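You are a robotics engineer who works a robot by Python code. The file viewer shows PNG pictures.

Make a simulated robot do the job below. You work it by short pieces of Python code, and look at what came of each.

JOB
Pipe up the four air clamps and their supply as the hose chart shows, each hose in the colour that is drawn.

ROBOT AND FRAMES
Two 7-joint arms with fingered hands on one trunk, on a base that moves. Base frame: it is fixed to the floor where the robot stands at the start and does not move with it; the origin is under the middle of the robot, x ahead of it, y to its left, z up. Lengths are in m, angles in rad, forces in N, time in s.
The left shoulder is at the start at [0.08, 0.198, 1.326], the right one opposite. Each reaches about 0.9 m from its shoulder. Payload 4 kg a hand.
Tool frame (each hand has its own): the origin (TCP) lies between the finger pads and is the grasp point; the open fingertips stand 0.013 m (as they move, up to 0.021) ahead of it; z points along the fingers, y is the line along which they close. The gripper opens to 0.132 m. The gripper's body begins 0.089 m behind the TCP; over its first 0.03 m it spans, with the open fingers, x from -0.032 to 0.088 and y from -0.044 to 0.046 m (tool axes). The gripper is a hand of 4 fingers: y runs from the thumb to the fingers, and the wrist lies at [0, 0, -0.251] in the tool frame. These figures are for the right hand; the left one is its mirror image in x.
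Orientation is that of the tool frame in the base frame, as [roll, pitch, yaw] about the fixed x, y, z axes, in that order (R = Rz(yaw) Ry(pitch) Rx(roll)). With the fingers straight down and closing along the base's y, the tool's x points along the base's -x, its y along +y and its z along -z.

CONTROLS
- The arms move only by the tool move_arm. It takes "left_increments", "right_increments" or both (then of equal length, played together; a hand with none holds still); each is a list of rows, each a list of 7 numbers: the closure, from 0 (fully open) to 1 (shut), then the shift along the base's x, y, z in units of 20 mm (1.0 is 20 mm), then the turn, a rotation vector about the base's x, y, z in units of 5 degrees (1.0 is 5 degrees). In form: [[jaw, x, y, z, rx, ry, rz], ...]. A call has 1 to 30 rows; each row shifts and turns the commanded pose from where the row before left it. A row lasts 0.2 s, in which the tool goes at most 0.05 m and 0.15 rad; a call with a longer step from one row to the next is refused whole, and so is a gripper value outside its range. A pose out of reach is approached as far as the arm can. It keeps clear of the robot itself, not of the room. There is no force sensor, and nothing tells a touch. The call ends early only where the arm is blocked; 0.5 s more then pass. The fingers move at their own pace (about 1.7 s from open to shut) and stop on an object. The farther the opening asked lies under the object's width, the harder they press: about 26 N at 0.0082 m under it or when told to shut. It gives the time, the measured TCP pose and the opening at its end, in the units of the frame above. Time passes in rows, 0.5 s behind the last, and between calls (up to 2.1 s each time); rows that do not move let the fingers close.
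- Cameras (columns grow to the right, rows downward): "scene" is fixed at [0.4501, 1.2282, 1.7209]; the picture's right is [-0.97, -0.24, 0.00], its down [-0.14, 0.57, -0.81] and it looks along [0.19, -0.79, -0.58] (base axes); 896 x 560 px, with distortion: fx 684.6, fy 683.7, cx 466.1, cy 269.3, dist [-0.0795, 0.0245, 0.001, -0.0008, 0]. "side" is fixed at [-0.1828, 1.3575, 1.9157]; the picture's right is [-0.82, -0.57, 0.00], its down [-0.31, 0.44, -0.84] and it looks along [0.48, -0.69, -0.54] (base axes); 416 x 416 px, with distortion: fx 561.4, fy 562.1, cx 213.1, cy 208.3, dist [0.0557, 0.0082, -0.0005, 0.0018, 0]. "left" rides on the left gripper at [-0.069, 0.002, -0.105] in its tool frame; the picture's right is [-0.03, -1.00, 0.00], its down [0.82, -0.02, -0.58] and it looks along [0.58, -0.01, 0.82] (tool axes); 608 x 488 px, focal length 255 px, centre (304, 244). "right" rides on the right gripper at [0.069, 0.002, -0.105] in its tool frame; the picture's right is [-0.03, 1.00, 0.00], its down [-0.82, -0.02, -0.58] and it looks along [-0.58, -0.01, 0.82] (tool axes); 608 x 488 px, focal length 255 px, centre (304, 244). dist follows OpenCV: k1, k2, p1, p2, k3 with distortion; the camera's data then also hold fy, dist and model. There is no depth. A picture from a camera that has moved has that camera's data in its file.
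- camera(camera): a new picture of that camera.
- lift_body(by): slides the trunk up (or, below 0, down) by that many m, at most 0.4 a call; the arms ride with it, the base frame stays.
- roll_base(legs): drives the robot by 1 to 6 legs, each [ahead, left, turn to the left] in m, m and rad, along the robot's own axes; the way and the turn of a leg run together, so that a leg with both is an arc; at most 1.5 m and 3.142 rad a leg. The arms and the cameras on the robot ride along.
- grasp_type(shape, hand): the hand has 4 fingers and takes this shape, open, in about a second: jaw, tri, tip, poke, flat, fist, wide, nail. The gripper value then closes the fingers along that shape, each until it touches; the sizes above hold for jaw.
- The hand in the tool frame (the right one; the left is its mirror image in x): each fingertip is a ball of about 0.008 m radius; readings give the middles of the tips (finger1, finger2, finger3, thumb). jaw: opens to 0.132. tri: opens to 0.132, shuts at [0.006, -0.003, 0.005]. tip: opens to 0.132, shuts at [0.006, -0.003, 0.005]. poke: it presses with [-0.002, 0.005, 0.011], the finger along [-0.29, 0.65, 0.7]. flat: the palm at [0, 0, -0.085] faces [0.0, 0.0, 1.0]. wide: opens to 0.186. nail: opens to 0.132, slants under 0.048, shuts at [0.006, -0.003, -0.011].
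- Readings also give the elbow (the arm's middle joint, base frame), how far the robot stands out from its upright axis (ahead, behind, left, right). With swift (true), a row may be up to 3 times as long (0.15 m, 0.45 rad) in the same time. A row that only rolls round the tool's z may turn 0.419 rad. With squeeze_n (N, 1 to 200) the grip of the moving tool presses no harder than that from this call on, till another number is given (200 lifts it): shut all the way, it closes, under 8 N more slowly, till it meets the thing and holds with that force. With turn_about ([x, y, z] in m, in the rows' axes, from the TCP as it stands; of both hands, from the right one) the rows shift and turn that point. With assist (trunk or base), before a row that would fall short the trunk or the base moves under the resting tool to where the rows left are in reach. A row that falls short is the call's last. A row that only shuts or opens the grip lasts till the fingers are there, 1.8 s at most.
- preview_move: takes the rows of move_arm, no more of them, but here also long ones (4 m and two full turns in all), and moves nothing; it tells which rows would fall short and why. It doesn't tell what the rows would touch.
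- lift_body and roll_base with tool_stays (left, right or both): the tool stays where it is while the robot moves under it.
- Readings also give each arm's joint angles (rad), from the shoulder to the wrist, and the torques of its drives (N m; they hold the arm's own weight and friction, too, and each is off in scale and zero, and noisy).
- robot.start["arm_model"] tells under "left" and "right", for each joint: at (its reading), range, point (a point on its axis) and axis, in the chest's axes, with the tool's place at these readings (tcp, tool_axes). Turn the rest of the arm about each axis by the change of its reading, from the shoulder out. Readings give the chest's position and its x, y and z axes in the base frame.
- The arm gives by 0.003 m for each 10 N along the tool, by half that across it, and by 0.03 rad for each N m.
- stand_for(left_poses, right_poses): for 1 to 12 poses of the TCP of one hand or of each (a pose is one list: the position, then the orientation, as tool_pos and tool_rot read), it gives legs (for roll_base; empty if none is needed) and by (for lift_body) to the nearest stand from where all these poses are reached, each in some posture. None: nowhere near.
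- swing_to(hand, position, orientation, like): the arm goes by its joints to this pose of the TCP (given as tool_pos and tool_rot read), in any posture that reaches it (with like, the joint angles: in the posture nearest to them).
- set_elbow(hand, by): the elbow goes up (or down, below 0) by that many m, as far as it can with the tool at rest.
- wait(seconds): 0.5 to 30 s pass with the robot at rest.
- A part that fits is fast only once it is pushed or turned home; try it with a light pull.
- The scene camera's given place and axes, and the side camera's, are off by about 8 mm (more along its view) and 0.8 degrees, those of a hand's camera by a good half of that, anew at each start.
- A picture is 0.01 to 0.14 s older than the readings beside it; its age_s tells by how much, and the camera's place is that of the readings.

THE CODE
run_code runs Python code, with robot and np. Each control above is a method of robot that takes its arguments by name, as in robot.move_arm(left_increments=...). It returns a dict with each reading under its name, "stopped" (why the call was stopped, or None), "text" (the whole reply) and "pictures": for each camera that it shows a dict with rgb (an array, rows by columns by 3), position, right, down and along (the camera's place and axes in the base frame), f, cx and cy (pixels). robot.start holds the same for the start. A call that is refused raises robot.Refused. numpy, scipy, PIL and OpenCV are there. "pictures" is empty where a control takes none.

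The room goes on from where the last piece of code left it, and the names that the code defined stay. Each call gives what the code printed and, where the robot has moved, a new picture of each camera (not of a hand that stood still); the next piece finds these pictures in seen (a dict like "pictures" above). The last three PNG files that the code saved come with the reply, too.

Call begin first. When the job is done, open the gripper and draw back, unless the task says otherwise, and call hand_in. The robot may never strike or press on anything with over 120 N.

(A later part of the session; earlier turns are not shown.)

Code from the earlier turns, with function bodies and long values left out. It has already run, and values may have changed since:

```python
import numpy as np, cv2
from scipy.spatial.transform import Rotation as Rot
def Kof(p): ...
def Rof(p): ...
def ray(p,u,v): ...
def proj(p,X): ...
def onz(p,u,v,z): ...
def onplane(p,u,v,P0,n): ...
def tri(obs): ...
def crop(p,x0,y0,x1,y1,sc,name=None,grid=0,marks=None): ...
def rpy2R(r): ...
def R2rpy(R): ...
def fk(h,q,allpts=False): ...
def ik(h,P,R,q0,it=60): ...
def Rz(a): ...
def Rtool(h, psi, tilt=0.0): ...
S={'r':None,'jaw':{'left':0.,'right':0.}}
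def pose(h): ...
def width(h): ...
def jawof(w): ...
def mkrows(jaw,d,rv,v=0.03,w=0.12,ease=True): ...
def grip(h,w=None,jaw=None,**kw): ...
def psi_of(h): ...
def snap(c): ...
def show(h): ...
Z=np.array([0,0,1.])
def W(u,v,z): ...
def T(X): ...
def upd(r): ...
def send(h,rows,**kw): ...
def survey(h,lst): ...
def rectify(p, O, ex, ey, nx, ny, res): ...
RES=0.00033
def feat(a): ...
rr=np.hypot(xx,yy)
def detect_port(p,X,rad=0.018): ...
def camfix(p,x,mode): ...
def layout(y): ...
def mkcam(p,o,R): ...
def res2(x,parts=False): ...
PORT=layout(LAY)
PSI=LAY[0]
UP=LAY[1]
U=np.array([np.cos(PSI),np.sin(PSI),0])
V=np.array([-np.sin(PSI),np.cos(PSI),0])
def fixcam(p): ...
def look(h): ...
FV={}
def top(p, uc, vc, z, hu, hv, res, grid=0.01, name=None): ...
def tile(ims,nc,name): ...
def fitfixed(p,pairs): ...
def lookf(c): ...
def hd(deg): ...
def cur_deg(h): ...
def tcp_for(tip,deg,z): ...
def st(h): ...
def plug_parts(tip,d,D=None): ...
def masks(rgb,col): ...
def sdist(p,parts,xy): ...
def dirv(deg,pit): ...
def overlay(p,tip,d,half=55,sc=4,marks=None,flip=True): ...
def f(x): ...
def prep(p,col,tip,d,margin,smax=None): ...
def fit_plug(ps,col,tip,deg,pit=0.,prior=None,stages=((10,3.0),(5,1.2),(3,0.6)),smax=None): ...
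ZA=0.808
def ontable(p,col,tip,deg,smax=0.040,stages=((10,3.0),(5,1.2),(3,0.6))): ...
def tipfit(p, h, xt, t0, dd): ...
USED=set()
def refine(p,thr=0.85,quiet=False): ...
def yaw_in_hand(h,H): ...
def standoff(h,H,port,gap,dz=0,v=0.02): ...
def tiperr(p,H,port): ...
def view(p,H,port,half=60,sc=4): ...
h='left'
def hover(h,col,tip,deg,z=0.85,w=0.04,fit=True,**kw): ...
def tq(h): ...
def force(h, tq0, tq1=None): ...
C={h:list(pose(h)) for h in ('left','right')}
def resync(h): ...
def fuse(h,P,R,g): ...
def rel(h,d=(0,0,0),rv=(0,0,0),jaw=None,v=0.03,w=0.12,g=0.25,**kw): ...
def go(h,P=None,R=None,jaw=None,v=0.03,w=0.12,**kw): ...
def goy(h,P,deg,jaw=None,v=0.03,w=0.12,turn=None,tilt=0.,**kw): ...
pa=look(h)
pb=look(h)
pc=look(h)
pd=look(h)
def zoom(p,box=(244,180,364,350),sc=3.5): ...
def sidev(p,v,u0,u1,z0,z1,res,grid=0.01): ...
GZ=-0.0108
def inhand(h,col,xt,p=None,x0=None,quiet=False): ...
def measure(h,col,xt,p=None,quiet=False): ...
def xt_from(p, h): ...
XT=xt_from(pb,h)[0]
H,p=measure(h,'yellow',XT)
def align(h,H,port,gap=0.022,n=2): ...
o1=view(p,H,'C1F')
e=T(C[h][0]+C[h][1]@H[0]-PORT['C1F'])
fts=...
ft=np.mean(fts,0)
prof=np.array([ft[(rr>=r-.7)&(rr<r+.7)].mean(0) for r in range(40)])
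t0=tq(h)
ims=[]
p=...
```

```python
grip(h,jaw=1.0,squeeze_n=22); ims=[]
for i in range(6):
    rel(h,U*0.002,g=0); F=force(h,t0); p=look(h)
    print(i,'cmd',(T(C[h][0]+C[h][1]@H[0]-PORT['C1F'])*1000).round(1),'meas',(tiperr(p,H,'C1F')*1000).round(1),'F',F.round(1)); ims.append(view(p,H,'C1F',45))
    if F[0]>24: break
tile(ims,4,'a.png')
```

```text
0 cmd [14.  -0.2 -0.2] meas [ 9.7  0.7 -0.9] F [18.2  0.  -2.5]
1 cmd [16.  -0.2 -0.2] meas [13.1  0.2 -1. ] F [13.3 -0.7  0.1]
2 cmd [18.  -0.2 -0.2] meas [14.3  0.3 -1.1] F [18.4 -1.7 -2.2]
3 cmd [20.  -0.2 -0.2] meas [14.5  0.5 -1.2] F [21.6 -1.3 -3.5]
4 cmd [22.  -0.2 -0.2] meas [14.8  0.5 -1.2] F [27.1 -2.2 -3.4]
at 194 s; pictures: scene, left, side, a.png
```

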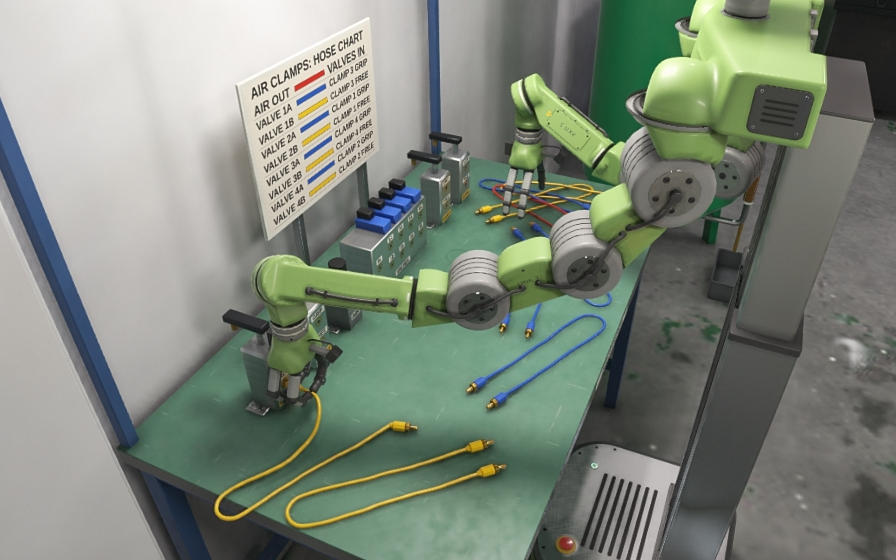

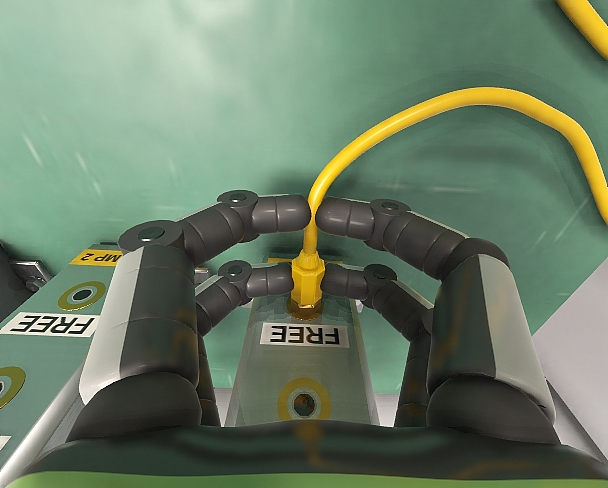

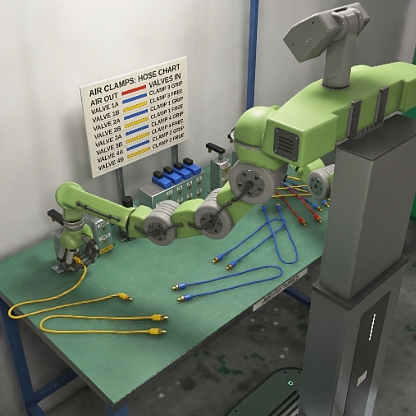

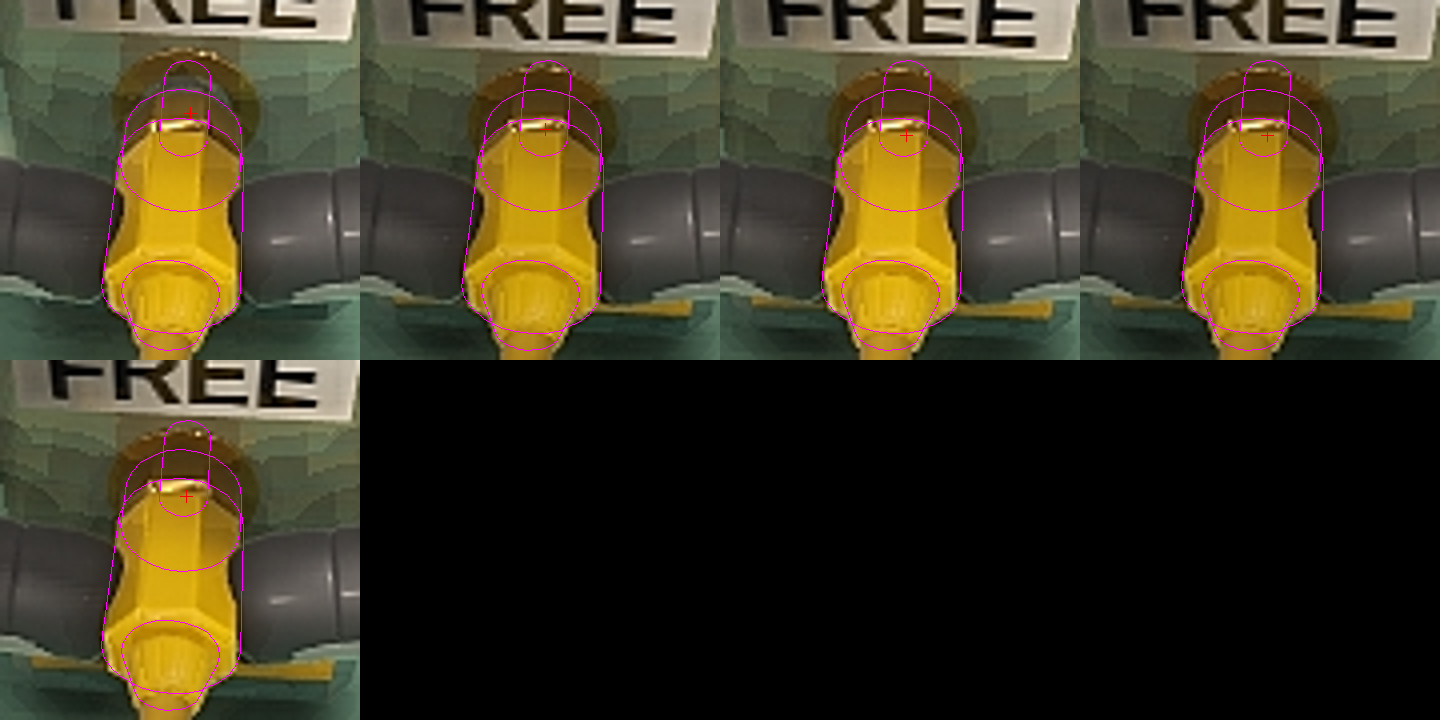

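```python
for d in (-0.008,-0.002,-0.0015):
    rel(h,U*d,g=0,v=0.004); F=force(h,t0); p=look(h)
    print('cmd',(T(C[h][0]+C[h][1]@H[0]-PORT['C1F'])*1000).round(1),'meas',(tiperr(p,H,'C1F')*1000).round(1),'F',F.round(1))
rel(h,U*0.0035,g=0)
grip(h,0.026); print(S['r']['left_fingertips'])
rel(h,W(-0.008,0,0.03),v=0.01); USED.add('C1F')
go(h,W(0.74,0.60,0.87)); p=look(h); s=lookf('scene')
tile([overlay(p,PORT['C1F']+U*0.014,U,45,5),overlay(s,PORT['C1F']+U*0.014,U,28,8,flip=False)],2,'a.png')
```

```text
cmd [14.  -0.2 -0.2] meas [14.1  0.2 -0.9] F [ 8.4 -3.1  0.7]
cmd [12.  -0.2 -0.2] meas [12.4  0.6 -1.2] F [-2.7 -1.8  3.2]
cmd [10.5 -0.2 -0.2] meas [12.2  0.5 -0.9] F [-6.  -2.1  3.8]
[[-0.0187, 0.021, -0.0105], [0.0176, 0.0203, -0.0114], [0.0178, -0.0208, -0.0106], [-0.0192, -0.0208, -0.0105]]
at 200 s; pictures: scene, left, side, a.png
```

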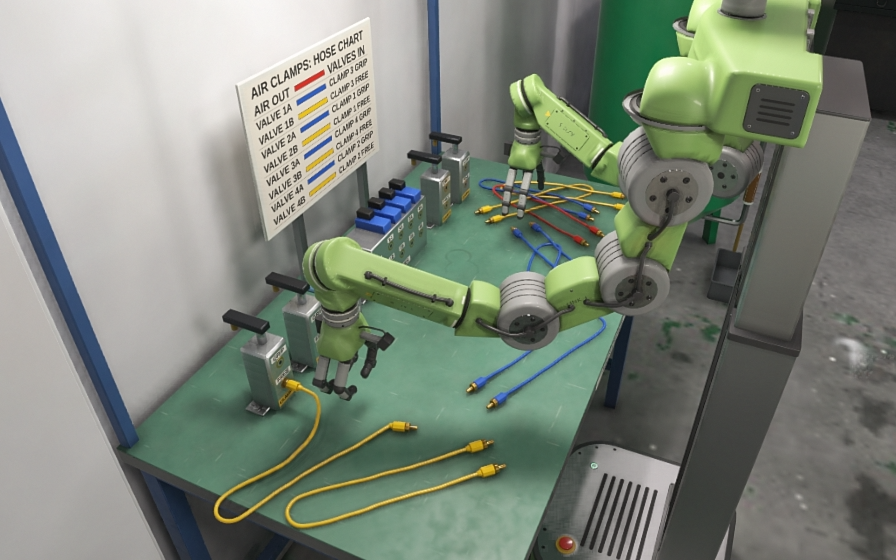

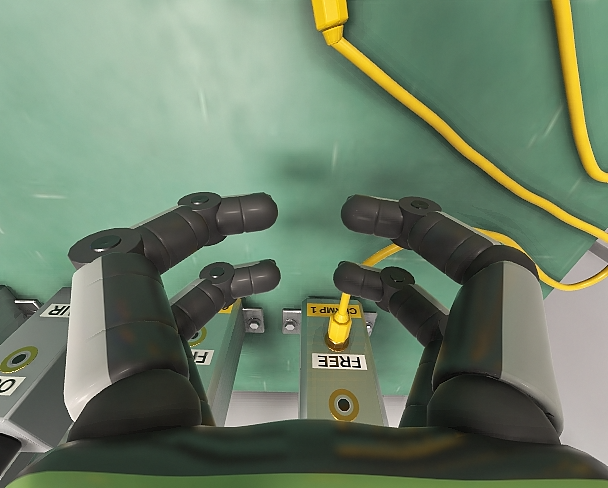

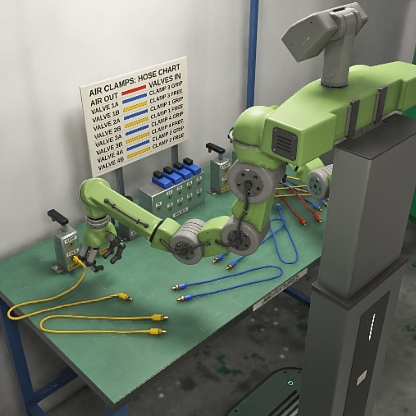

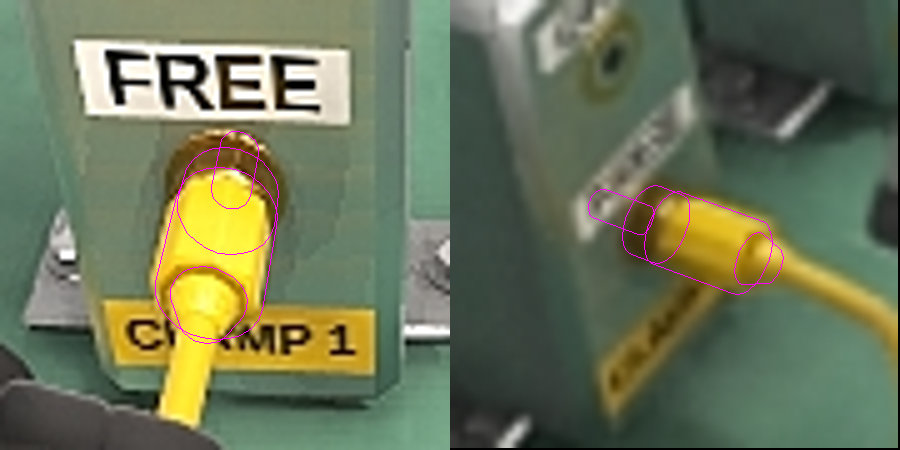

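```python
lib6=r'''
GR=0.037; OPEN=0.026
HELD={}
def hover(h,col,tip,deg,z=0.835,w=None,**kw):
    goy(h,tcp_for(tip,deg,z),deg,jaw=jawof(w or OPEN),**kw)
    p=look(h)
    t,dg,e=ontable(p,col,tip,deg,stages=((16,5.0),(10,3.0),(5,1.2),(3,0.6)))
    print('plug',T(t),'deg %.1f e %.2f'%(dg,e)); S['e']=e
    return T(t)[:2],dg,overlay(p,t,hd(dg),50)
def take(h,col,tip,deg,lift=0.03):
    ims=[]
    tip,deg,o=hover(h,col,tip,deg,z=0.815,v=0.012); ims.append(o)
    if S['e']>0.28 or S['short']: print('take: not sure of the plug'); return None,ims
    go(h,tcp_for(tip,deg,0.802),Rtool(h,PSI+np.radians(deg)),v=0.008); t0=tq(h)
    go(h,tcp_for(tip,deg,0.7975),g=0); F=force(h,t0)
    for i in range(5):
        if F[2]<-2.8: break
        rel(h,(0,0,-0.001),g=0); F=force(h,t0)
    print('down: cmd z %.4f meas %.4f F'%(C[h][0][2],pose(h)[0][2]),F.round(1))
    grip(h,jaw=1.0,squeeze_n=5); pb=look(h)
    xs=[GR+0.015,GR+0.021]; sg=1. if h=='left' else -1.
    zs=[tipfit(pb,h,x,np.array([0,0,GZ+(x-GR-0.018)*0.75]),np.array([sg,0,0]))[0][2] for x in xs]
    xt=float(xs[0]+(GZ-zs[0])*(xs[1]-xs[0])/(zs[1]-zs[0])); print('xt %.4f'%xt)
    rel(h,(0,0,0.006),v=0.006,g=0); grip(h,jaw=1.0,squeeze_n=15); rel(h,(0,0,lift-0.006),v=0.008)
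    H,p=measure(h,col,xt); print('tips y',np.array(S['r'][h+'_fingertips'])[:,1])
    HELD[h]=dict(col=col,xt=xt,H=H); ims.append(view(p,H,'IN',50))
    return H,ims
def standoff(h,H,port,gap,dz=0,v=0.02,tilt=0.,roll=0.,dv=0.):
    R=Rot.from_rotvec(U*np.radians(roll)).as_matrix()@Rtool(h,PSI-np.radians(yaw_in_hand(h,H)),np.radians(tilt))
    return go(h,PORT[port]-U*gap+Z*dz+V*dv-R@H[0],R,v=v,w=0.1)
def cmderr(h,H,port): return T(C[h][0]+C[h][1]@H[0]-PORT[port])
def align(h,port,gap=0.024,**kw):
    H=HELD[h]['H']; standoff(h,H,port,gap,v=0.012,**kw)
    for i in range(2):
        p=refine(look(h),thr=0.75); fuse(h,*p['tool'],0.6)
        e=tiperr(p,H,port); print('err mm',(e*1000).round(1))
        if max(abs(e[1:]))<0.0004: break
        rel(h,W(0,-e[1],-e[2])*(1 if i==0 else 0.7),g=0)
    return view(p,H,port,50)
def push(h,port,fmax=25):
    H=HELD[h]['H']; ims=[]; log=[]
    rel(h,U*(-0.002-cmderr(h,H,port)[0]),v=0.008,g=0); t0=tq(h); p=look(h); ims.append(view(p,H,port,50))
    grip(h,jaw=1.0,squeeze_n=22); ok=False
    for d in [0.004,0.003,0.003,0.003,0.003]+[0.002]*6:
        rel(h,U*d,g=0); F=force(h,t0); p=look(h); c=cmderr(h,H,port)[0]*1000; m=tiperr(p,H,port)[0]*1000
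        log.append('%.0f/%.1f:%.0fN'%(c,m,F[0]))
        if S['short']: break
        if c<9.5 and F[0]>13: print('JAM at the mouth'); break
        if F[0]>fmax or np.linalg.norm(F)>fmax+8: ok=m>12.3; break
    print(' '.join(log),'F',F.round(1)); ims.append(view(p,H,port,50)); S['t0']=t0
    if not ok:
        print('NOT SEATED'); rel(h,U*(m-c)/1000,g=0,v=0.004); return False,ims
    rel(h,U*(m-c-3.0)/1000,g=0,v=0.004); F=force(h,t0); m2=tiperr(look(h),H,port)[0]*1000
    if F[0]>-4: rel(h,-U*0.0015,g=0); F=force(h,t0); m2=tiperr(look(h),H,port)[0]*1000
    print('pull: depth %.1f F'%m2,F.round(1)); ok=F[0]<-3.5 and m2>10
    rel(h,U*(0.0138-cmderr(h,H,port)[0]),g=0)
    return ok,ims
def release(h,port,w=0.024,up=0.03):
    grip(h,w); rel(h,C[h][1]@np.array([0,0,-up])-U*0.008,v=0.01); USED.add(port)
def plugview(p,port,half=45,sc=4.4): return overlay(p,PORT[port]+U*0.014,U,half,sc,flip=p['cam'] in('left','right'))
def smap(name='m.png',res=0.0012): return top(lookf('scene'),0.63,0.22,0.808,0.30,0.66,res,0.05,name)
'''
open('lib6.py','w').write(lib6); exec(lib6)
print(T(onz(s,417,427,ZA)),T(onz(s,394,425.5,ZA)))
goy(h,W(0.70,0.60,0.87),-90)
tip,deg,o=hover(h,'yellow',(0.613,0.604),-174,z=0.845)
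H,ims=take(h,'yellow',tip,deg)
tile([o]+ims,3,'a.png')
```

```text
[0.614  0.5946 0.808 ] [0.6521 0.6079 0.808 ]
plug [0.6163 0.5949 0.808 ] deg -162.6 e 0.13
plug [0.6162 0.5947 0.808 ] deg -162.7 e 0.13
down: cmd z 0.7975 meas 0.8011 F [ 3.8 -1.8 -6.5]
xt 0.0558
tip(tool) [ 55.8  -0.4 -10.7] yaw 0.3 pit -0.2 e 0.28 0.06 
tips y [ 0.0144  0.0141 -0.012   0.0019]
at 217 s; pictures: scene, left, side, a.png
```

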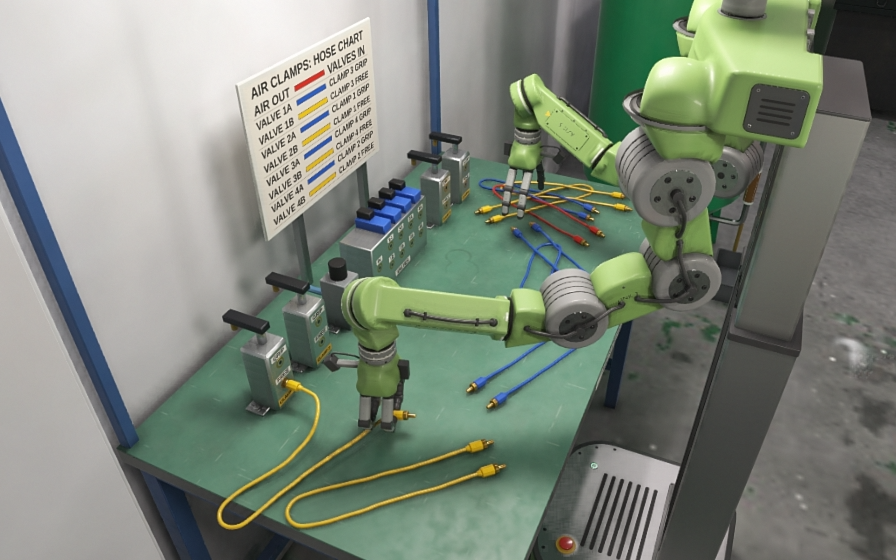

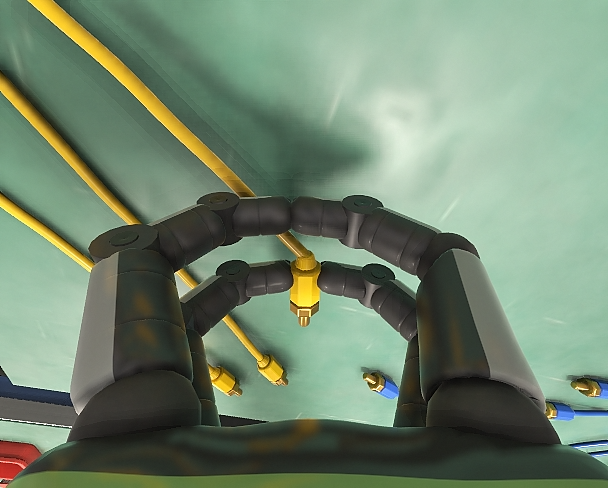

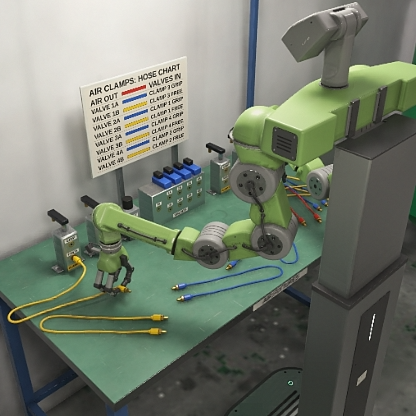

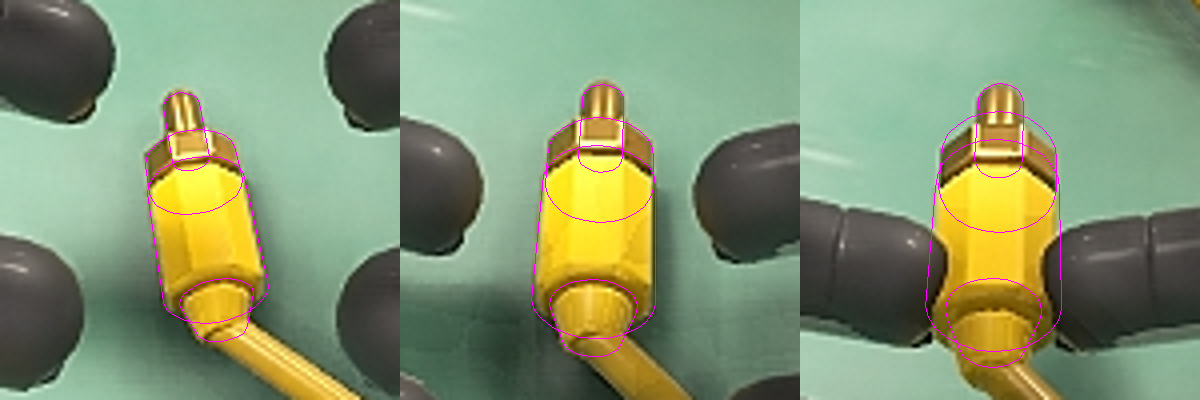

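```python
def setdown(h,tip,deg,z=0.803,v=0.015):
    goy(h,tcp_for(tip,deg,max(z+0.008,0.812)),deg,v=v,w=0.1); go(h,tcp_for(tip,deg,z),v=0.006); grip(h,OPEN+0.004); rel(h,(0,0,0.025),v=0.012)
    HELD.pop(h,None)
setdown(h,(0.70,0.42),-75)
tip,deg,o=hover(h,'yellow',(0.70,0.42),-75)
H,ims=take(h,'yellow',tip,deg)
tile([o]+ims,3,'a.png')
```

```text
plug [0.7044 0.4222 0.808 ] deg -71.9 e 0.14
plug [0.7035 0.4214 0.808 ] deg -72.2 e 0.13
down: cmd z 0.7955 meas 0.7966 F [-0.8  1.4 -3.2]
xt 0.0557
tip(tool) [55.7 -0.4 -6.3] yaw 0.4 pit -6.8 e 0.24 0.12 
tips y [ 0.0083  0.0142 -0.0117 -0.0088]
at 232 s; pictures: scene, left, side, a.png
```

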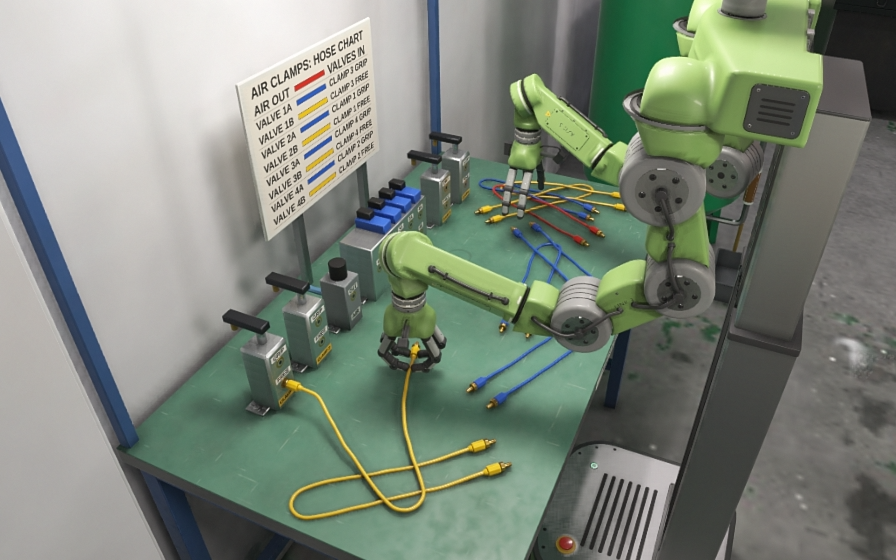

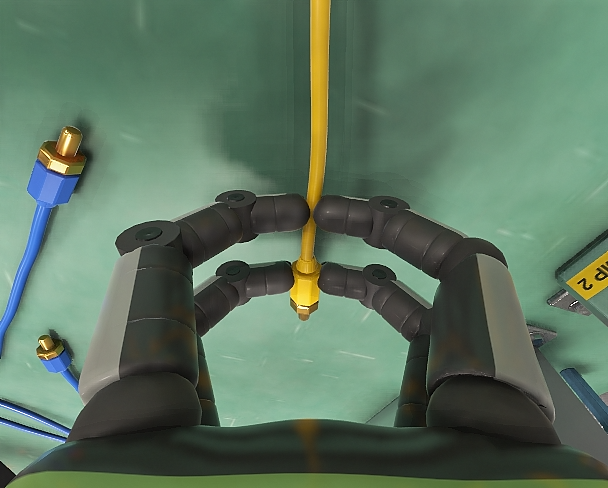

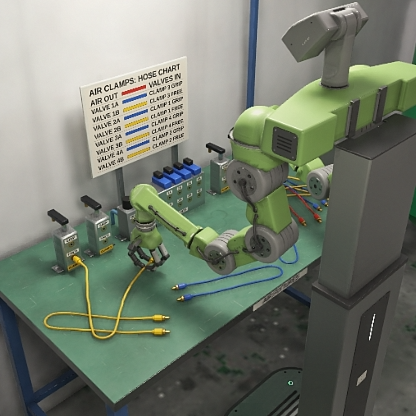

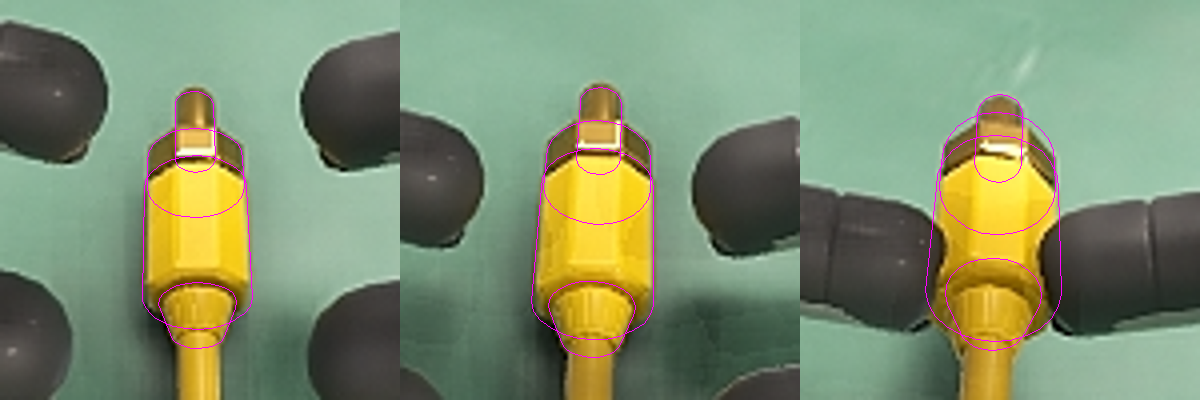

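```python
def remeasure(h):
    H,p=measure(h,HELD[h]['col'],HELD[h]['xt']); HELD[h]['H']=H; print('tips y',np.array(S['r'][h+'_fingertips'])[:,1]); return view(p,H,'IN',50),p
goy(h,W(0.72,0.35,0.845),-55,v=0.015,w=0.1); o1,_=remeasure(h)
goy(h,W(0.725,0.186,0.85),0,v=0.015,w=0.1); o2,p=remeasure(h); st(h)
tile([o1,o2],2,'a.png')
```

```text
tip(tool) [55.7 -0.5 -6.4] yaw 0.5 pit -6.7 e 0.27 0.10 
tips y [ 0.0083  0.0142 -0.0117 -0.0088]
tip(tool) [55.7 -0.6 -6.4] yaw 0.7 pit -6.6 e 0.26 0.10 
tips y [ 0.0075  0.0142 -0.0117 -0.0088]
left uvz [0.7239 0.1855 0.8493] deg -0.0 zax [-0.005  -0.0036 -1.    ] w 0.005 q [-0.515, 0.25, 0.511, 1.166, 2.164, 2.496, 1.103]
at 238 s; pictures: scene, left, side, a.png
```

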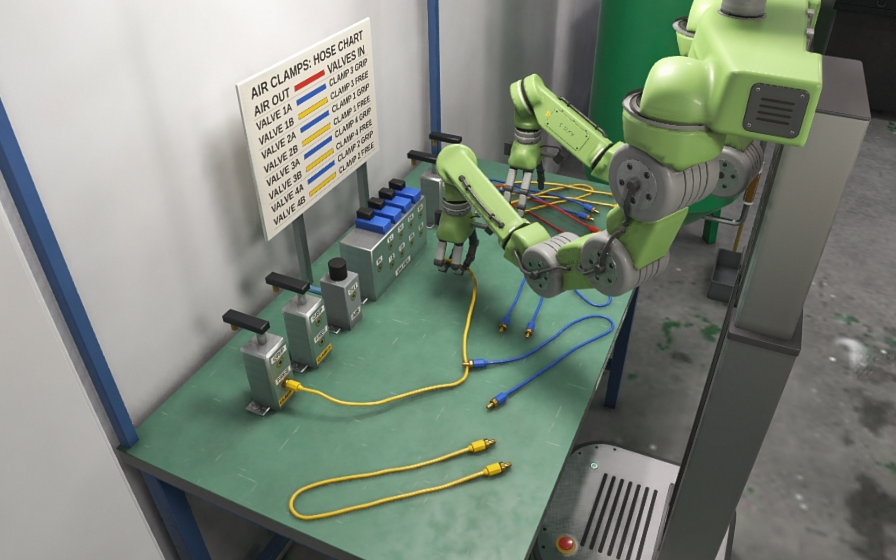

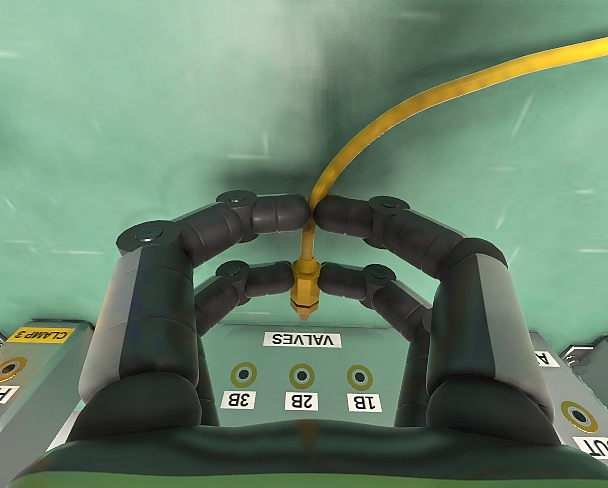

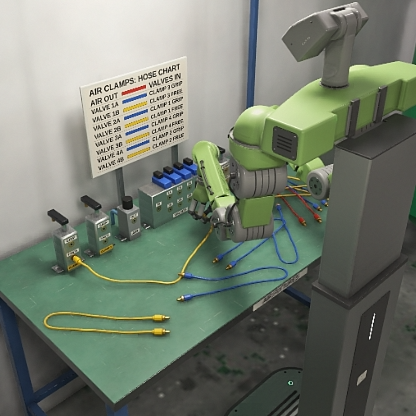

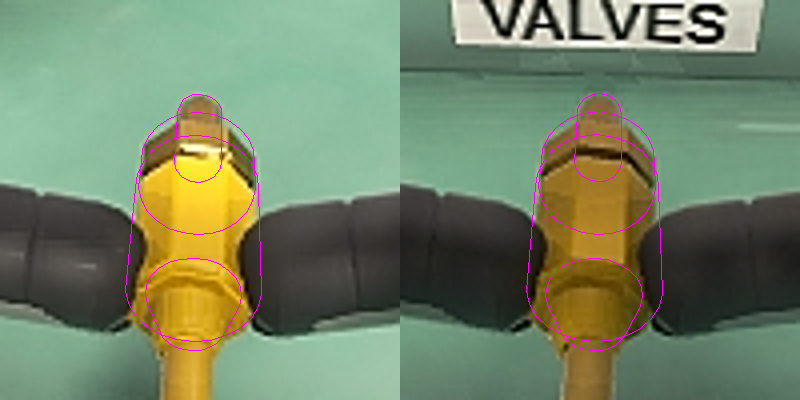

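```python
o=align(h,'2B',tilt=6)
ok,ims=push(h,'2B'); print(ok)
if ok:
    release(h,'2B'); go(h,W(0.74,0.24,0.88),Rtool(h,PSI)); p=refine(look(h)); ims+=[plugview(p,'2B'),plugview(lookf('scene'),'2B',22,9)]
tile([o]+ims,5,'a.png')
```

```text
ports [('1B', 0.95), ('2B', 0.95), ('3B', 0.95)] corr [-0.  -0.3 -0.  -0.1  0.  -0.3]
err mm [-24.3   0.7  -0.1]
ports [('1B', 0.94), ('2B', 0.95), ('3B', 0.95)] corr [-0.2  0.2 -0.4 -0.2  0.3  0.1]
err mm [-24.1  -0.4  -0.3]
2/2.3:1N 5/3.1:5N 8/4.5:10N 11/7.8:14N 14/8.3:19N 16/8.8:25N F [25.4 -2.7 -5.5]
NOT SEATED
False
at 246 s; pictures: scene, left, side, a.png
```

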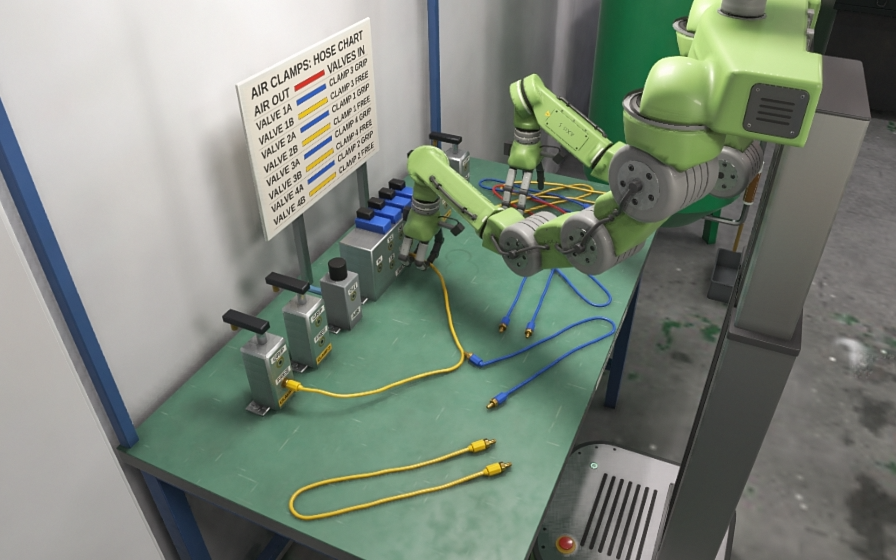

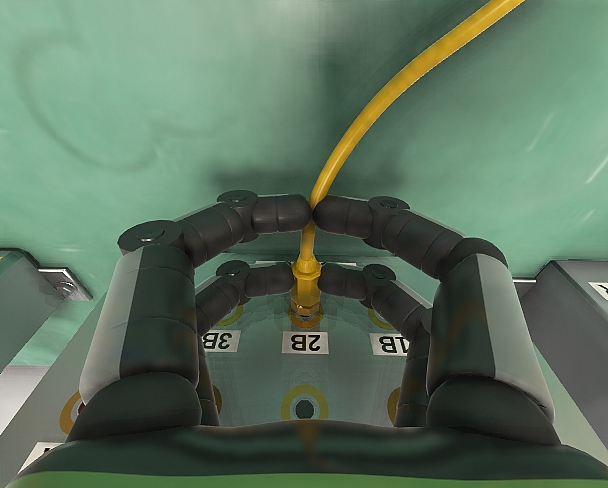

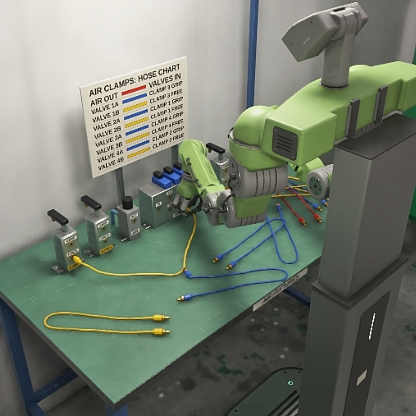

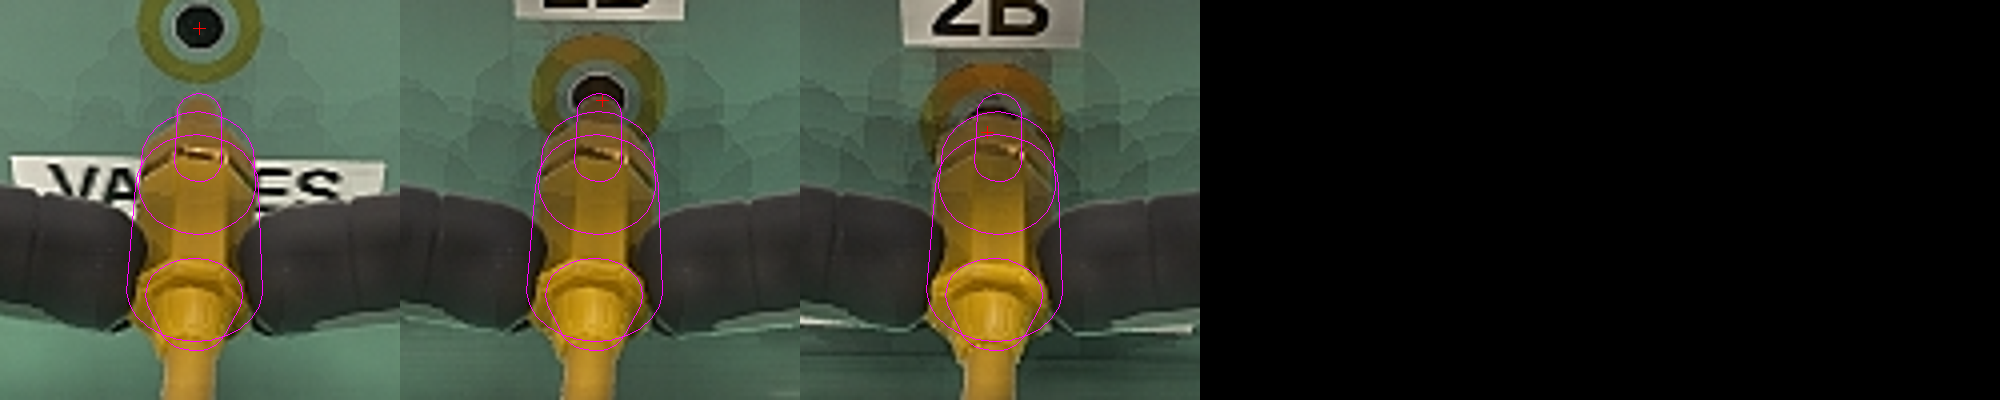

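```python
def drive(h,port,t0,steps,fmax=34,fseat=22):
    H=HELD[h]['H']; log=[]; ok=False; ms=[]
    for d in steps:
        F=force(h,t0); corr=np.zeros(3)
        if cmderr(h,H,port)[0]>0.005:
            corr=W(0,-np.clip(F[1],-5,5)*0.00012*(abs(F[1])>1.5),-np.clip(F[2],-5,5)*0.00022*(abs(F[2])>1.5))
        rel(h,U*d+corr,g=0); F=force(h,t0); p=look(h); c=cmderr(h,H,port)[0]*1000; m=tiperr(p,H,port)[0]*1000; ms.append(m)
        log.append('%.0f/%.1f:%.0f(%.0f,%.0f)'%(c,m,*F))
        if S['short']: break
        if m<3.5 and F[0]>15: print('JAM at the mouth'); break
        if F[0]>fseat and m>12.6: ok=True; break
        if F[0]>fmax or np.linalg.norm(F)>fmax+8: break
    print(' '.join(log))
    return ok,p,c,m
grip(h,jaw=1.0,squeeze_n=26)
ok,p,c,m=drive(h,'2B',S['t0'],[0.003,0.002,0.002,0.002,0.002,0.002,0.002,0.002]); print(ok)
tile([view(p,HELD[h]['H'],'2B',50)],1,'a.png')
```

```text
12/8.1:9(-1,-2) 14/8.3:14(-2,-2) 16/8.7:21(-2,-3) 18/10.3:24(-3,-4) 20/14.0:18(-2,-2) 22/14.4:24(-1,-3)
True
at 249 s; pictures: scene, left, side, a.png
```

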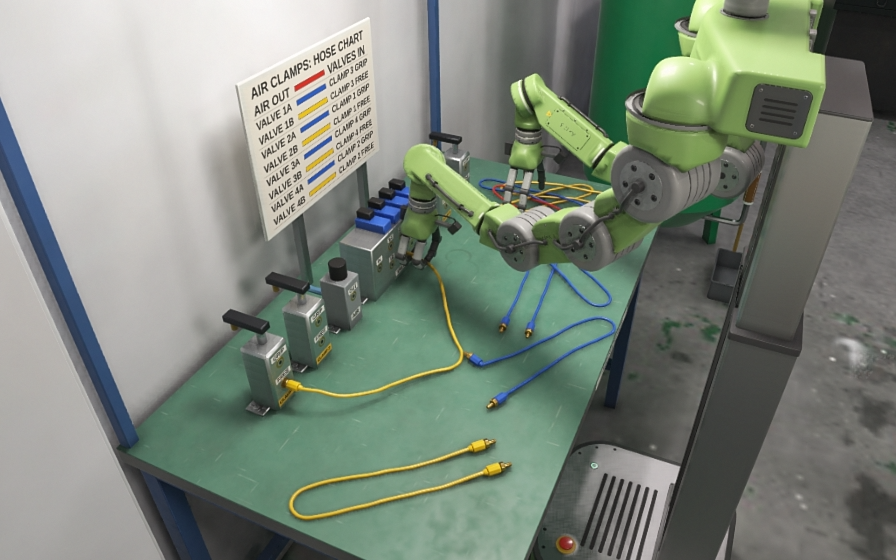

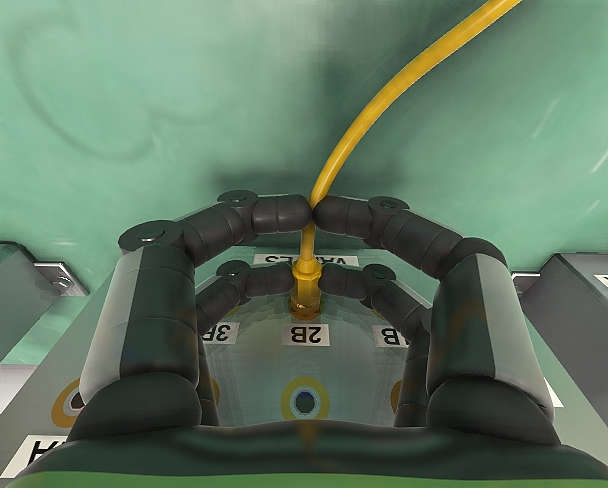

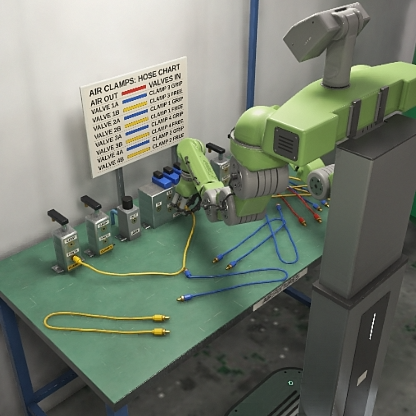

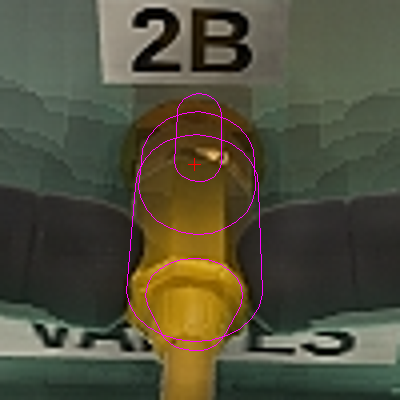

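```python
def pulltest(h,port,t0,m):
    H=HELD[h]['H']; c=cmderr(h,H,port)[0]*1000; m=min(m,15.5)
    rel(h,U*(m-c-4.5)/1000,g=0,v=0.004); F=force(h,t0); m2=tiperr(look(h),H,port)[0]*1000
    print('pull: cmd %.1f depth %.1f F'%(m-4.5,m2),F.round(1)); ok=F[0]<-3.5
    rel(h,U*((m+0.5)/1000-cmderr(h,H,port)[0]),g=0)
    return ok
def push(h,port,fmax=34):
    H=HELD[h]['H']; ims=[]
    rel(h,U*(-0.002-cmderr(h,H,port)[0]),v=0.008,g=0); t0=tq(h); S['t0']=t0; p=look(h); ims.append(view(p,H,port,50))
    grip(h,jaw=1.0,squeeze_n=24)
    ok,p,c,m=drive(h,port,t0,[0.004,0.003,0.003,0.003,0.003]+[0.002]*7,fmax); ims.append(view(p,H,port,50))
    if not ok:
        print('NOT SEATED'); rel(h,U*(m-c)/1000,g=0,v=0.004); return False,ims
    return pulltest(h,port,t0,m),ims
print(pulltest(h,'2B',S['t0'],m))
release(h,'2B'); go(h,W(0.74,0.24,0.88),Rtool(h,PSI)); p=refine(look(h)); tile([plugview(p,'2B'),plugview(lookf('scene'),'2B',22,9)],2,'a.png')
goy(h,W(0.62,0.60,0.88),-90); smap()
```

```text
pull: cmd 9.9 depth 13.3 F [-5.7  1.4  4. ]
True
ports [('IN', 0.95), ('1A', 0.93), ('1B', 0.95), ('2A', 0.89)] corr [-0.2 -0.6 -0.4 -0.6  0.3 -0.1]
at 258 s; pictures: scene, left, side, a.png, m.png
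```

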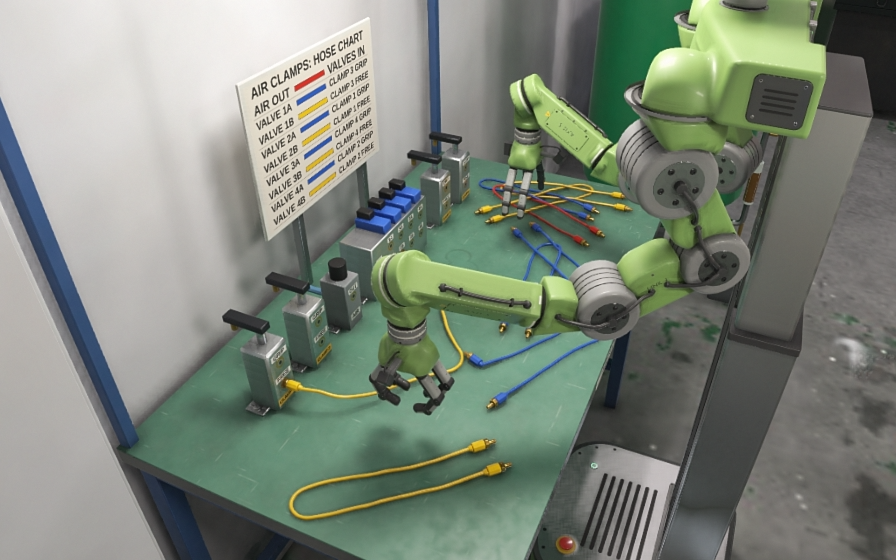

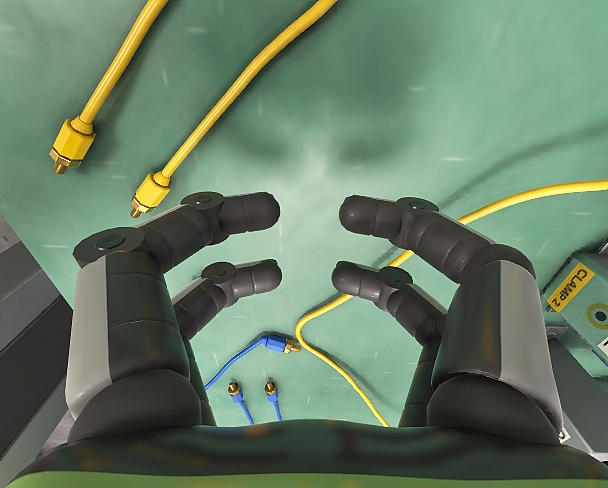

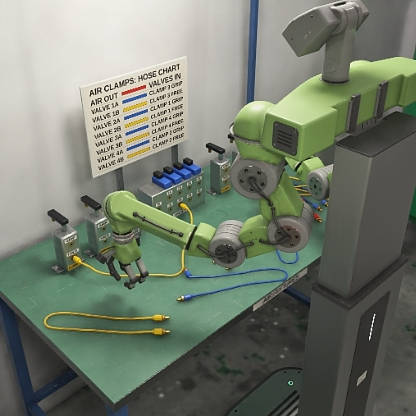

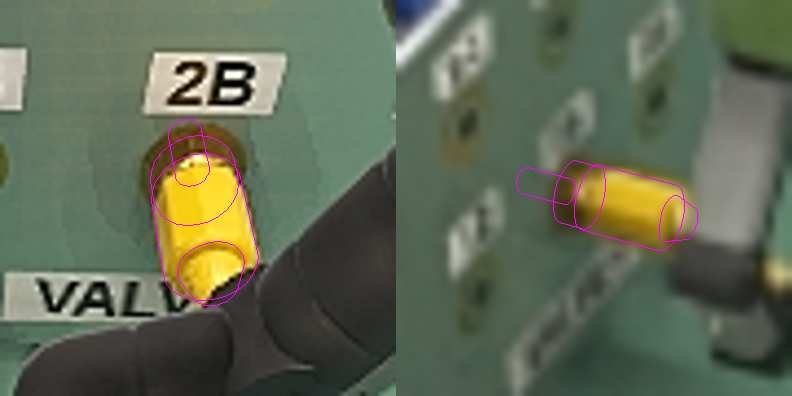

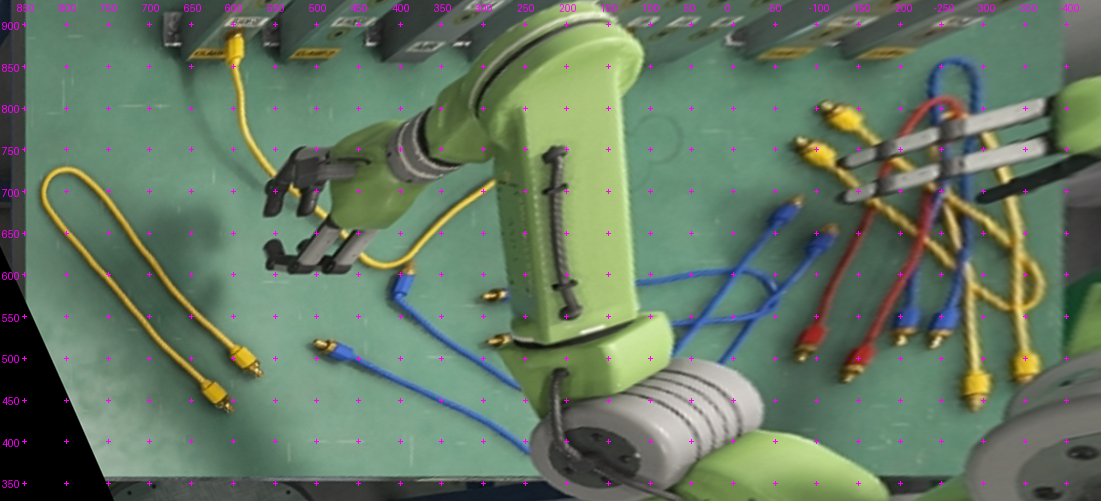

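```python
GR=0.034
tip,deg,o=hover(h,'yellow',(0.481,0.567),-138); st(h)
H,ims=take(h,'yellow',tip,deg)
tile([o]+ims,3,'a.png')
```

```text
STOPPED: stopped in row 6 (left hand): the arm was blocked (arm near the robot's body); the commanded pose is now the measured one
plug [0.4818 0.5693 0.808 ] deg -136.0 e 0.18
left uvz [0.5642 0.6029 0.8555] deg -117.0 zax [ 0.0063  0.0001 -1.    ] w 0.0254 q [0.602, -0.695, 1.3, 1.347, 2.133, 2.538, -2.087]
STOPPED: stopped in row 4 (left hand): the arm was blocked (arm near the robot's body); the commanded pose is now the measured one
plug [0.4886 0.5741 0.808 ] deg -131.1 e 0.36
take: not sure of the plug
at 262 s; pictures: scene, left, side, a.png
```

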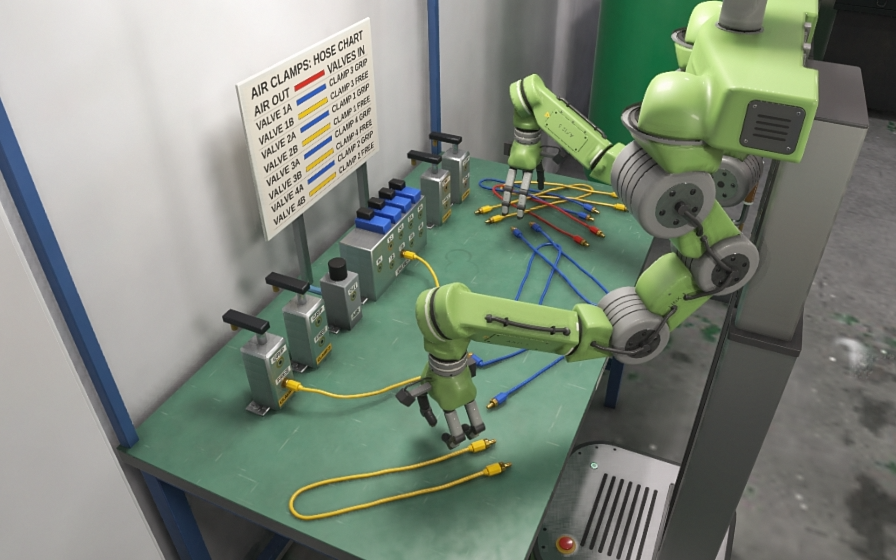

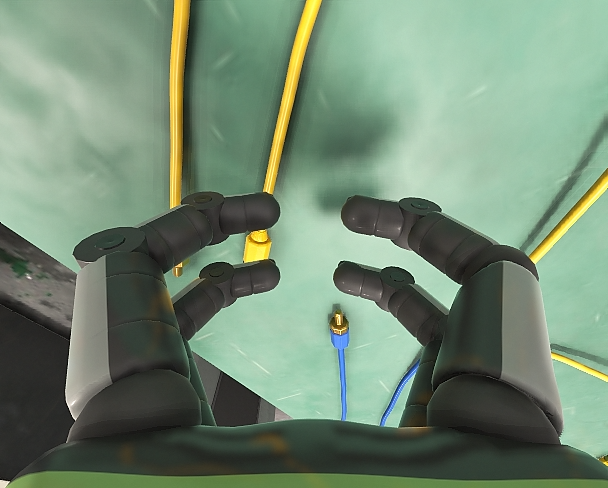

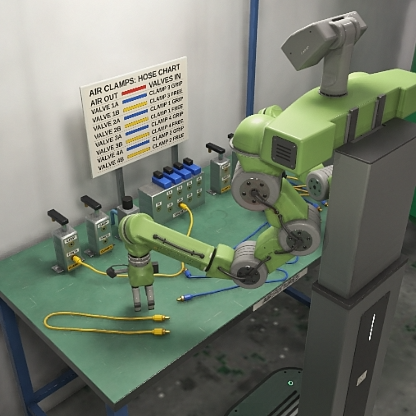

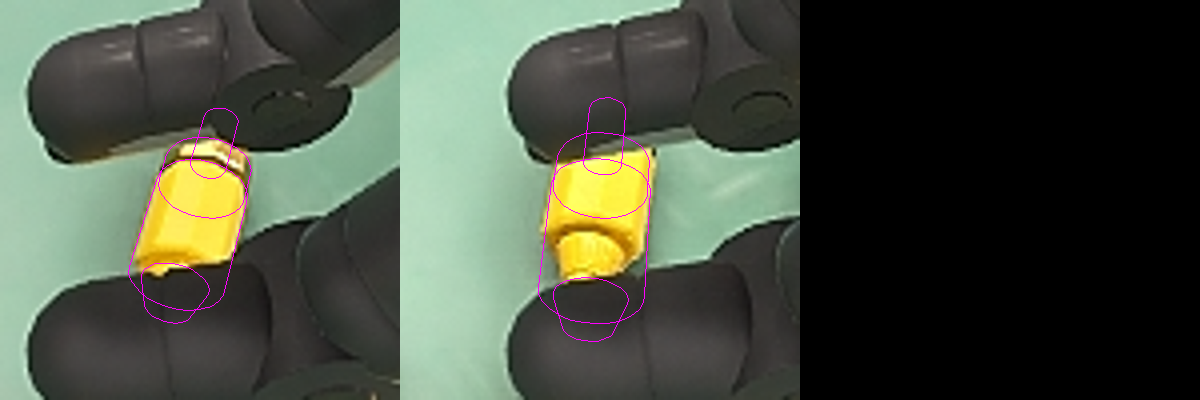

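```python
def base():
    x,y,th=S['r']['robot x, y, heading']; t=T([x,y,0]); return np.array([t[0],t[1],th-PSI])
def basego(u,v,stay=None):
    b=base(); d=np.array([u-b[0],v-b[1]]); c,s=np.cos(b[2]),np.sin(b[2])
    kw={'tool_stays':stay} if stay else {}
    upd(robot.roll_base(legs=[[float(c*d[0]+s*d[1]),float(-s*d[0]+c*d[1]),float(-b[2]) if abs(b[2])>0.015 else 0.]],**kw))
    resync('left'); resync('right'); print('base',base().round(3),'chest z',S['r']['chest position'][2])
go(h,W(0.68,0.58,0.89))
basego(0.06,0.26)
tip,deg,o=hover(h,'yellow',(0.481,0.567),-138); st(h)
if not S['short']:
    H,ims=take(h,'yellow',tip,deg)
    tile([o]+ims,3,'a.png')
```

```text
base [0.054 0.261 0.003] chest z 1.2743
plug [0.4813 0.5665 0.808 ] deg -134.9 e 0.16
left uvz [0.5169 0.6011 0.835 ] deg -137.9 zax [-0.0018 -0.0025 -1.    ] w 0.0254 q [0.36, -0.278, 1.127, 1.026, 2.234, 2.398, -2.103]
plug [0.4814 0.5664 0.808 ] deg -135.0 e 0.17
down: cmd z 0.7945 meas 0.7965 F [ 2.2 -0.8 -5.2]
xt 0.0536
tip(tool) [53.6 -0.3 -4.1] yaw -1.4 pit -10.6 e 0.33 0.14 BAD FIT
tips y [ 0.0065  0.0131 -0.0146 -0.0098]
at 274 s; pictures: scene, right, left, side, a.png
```

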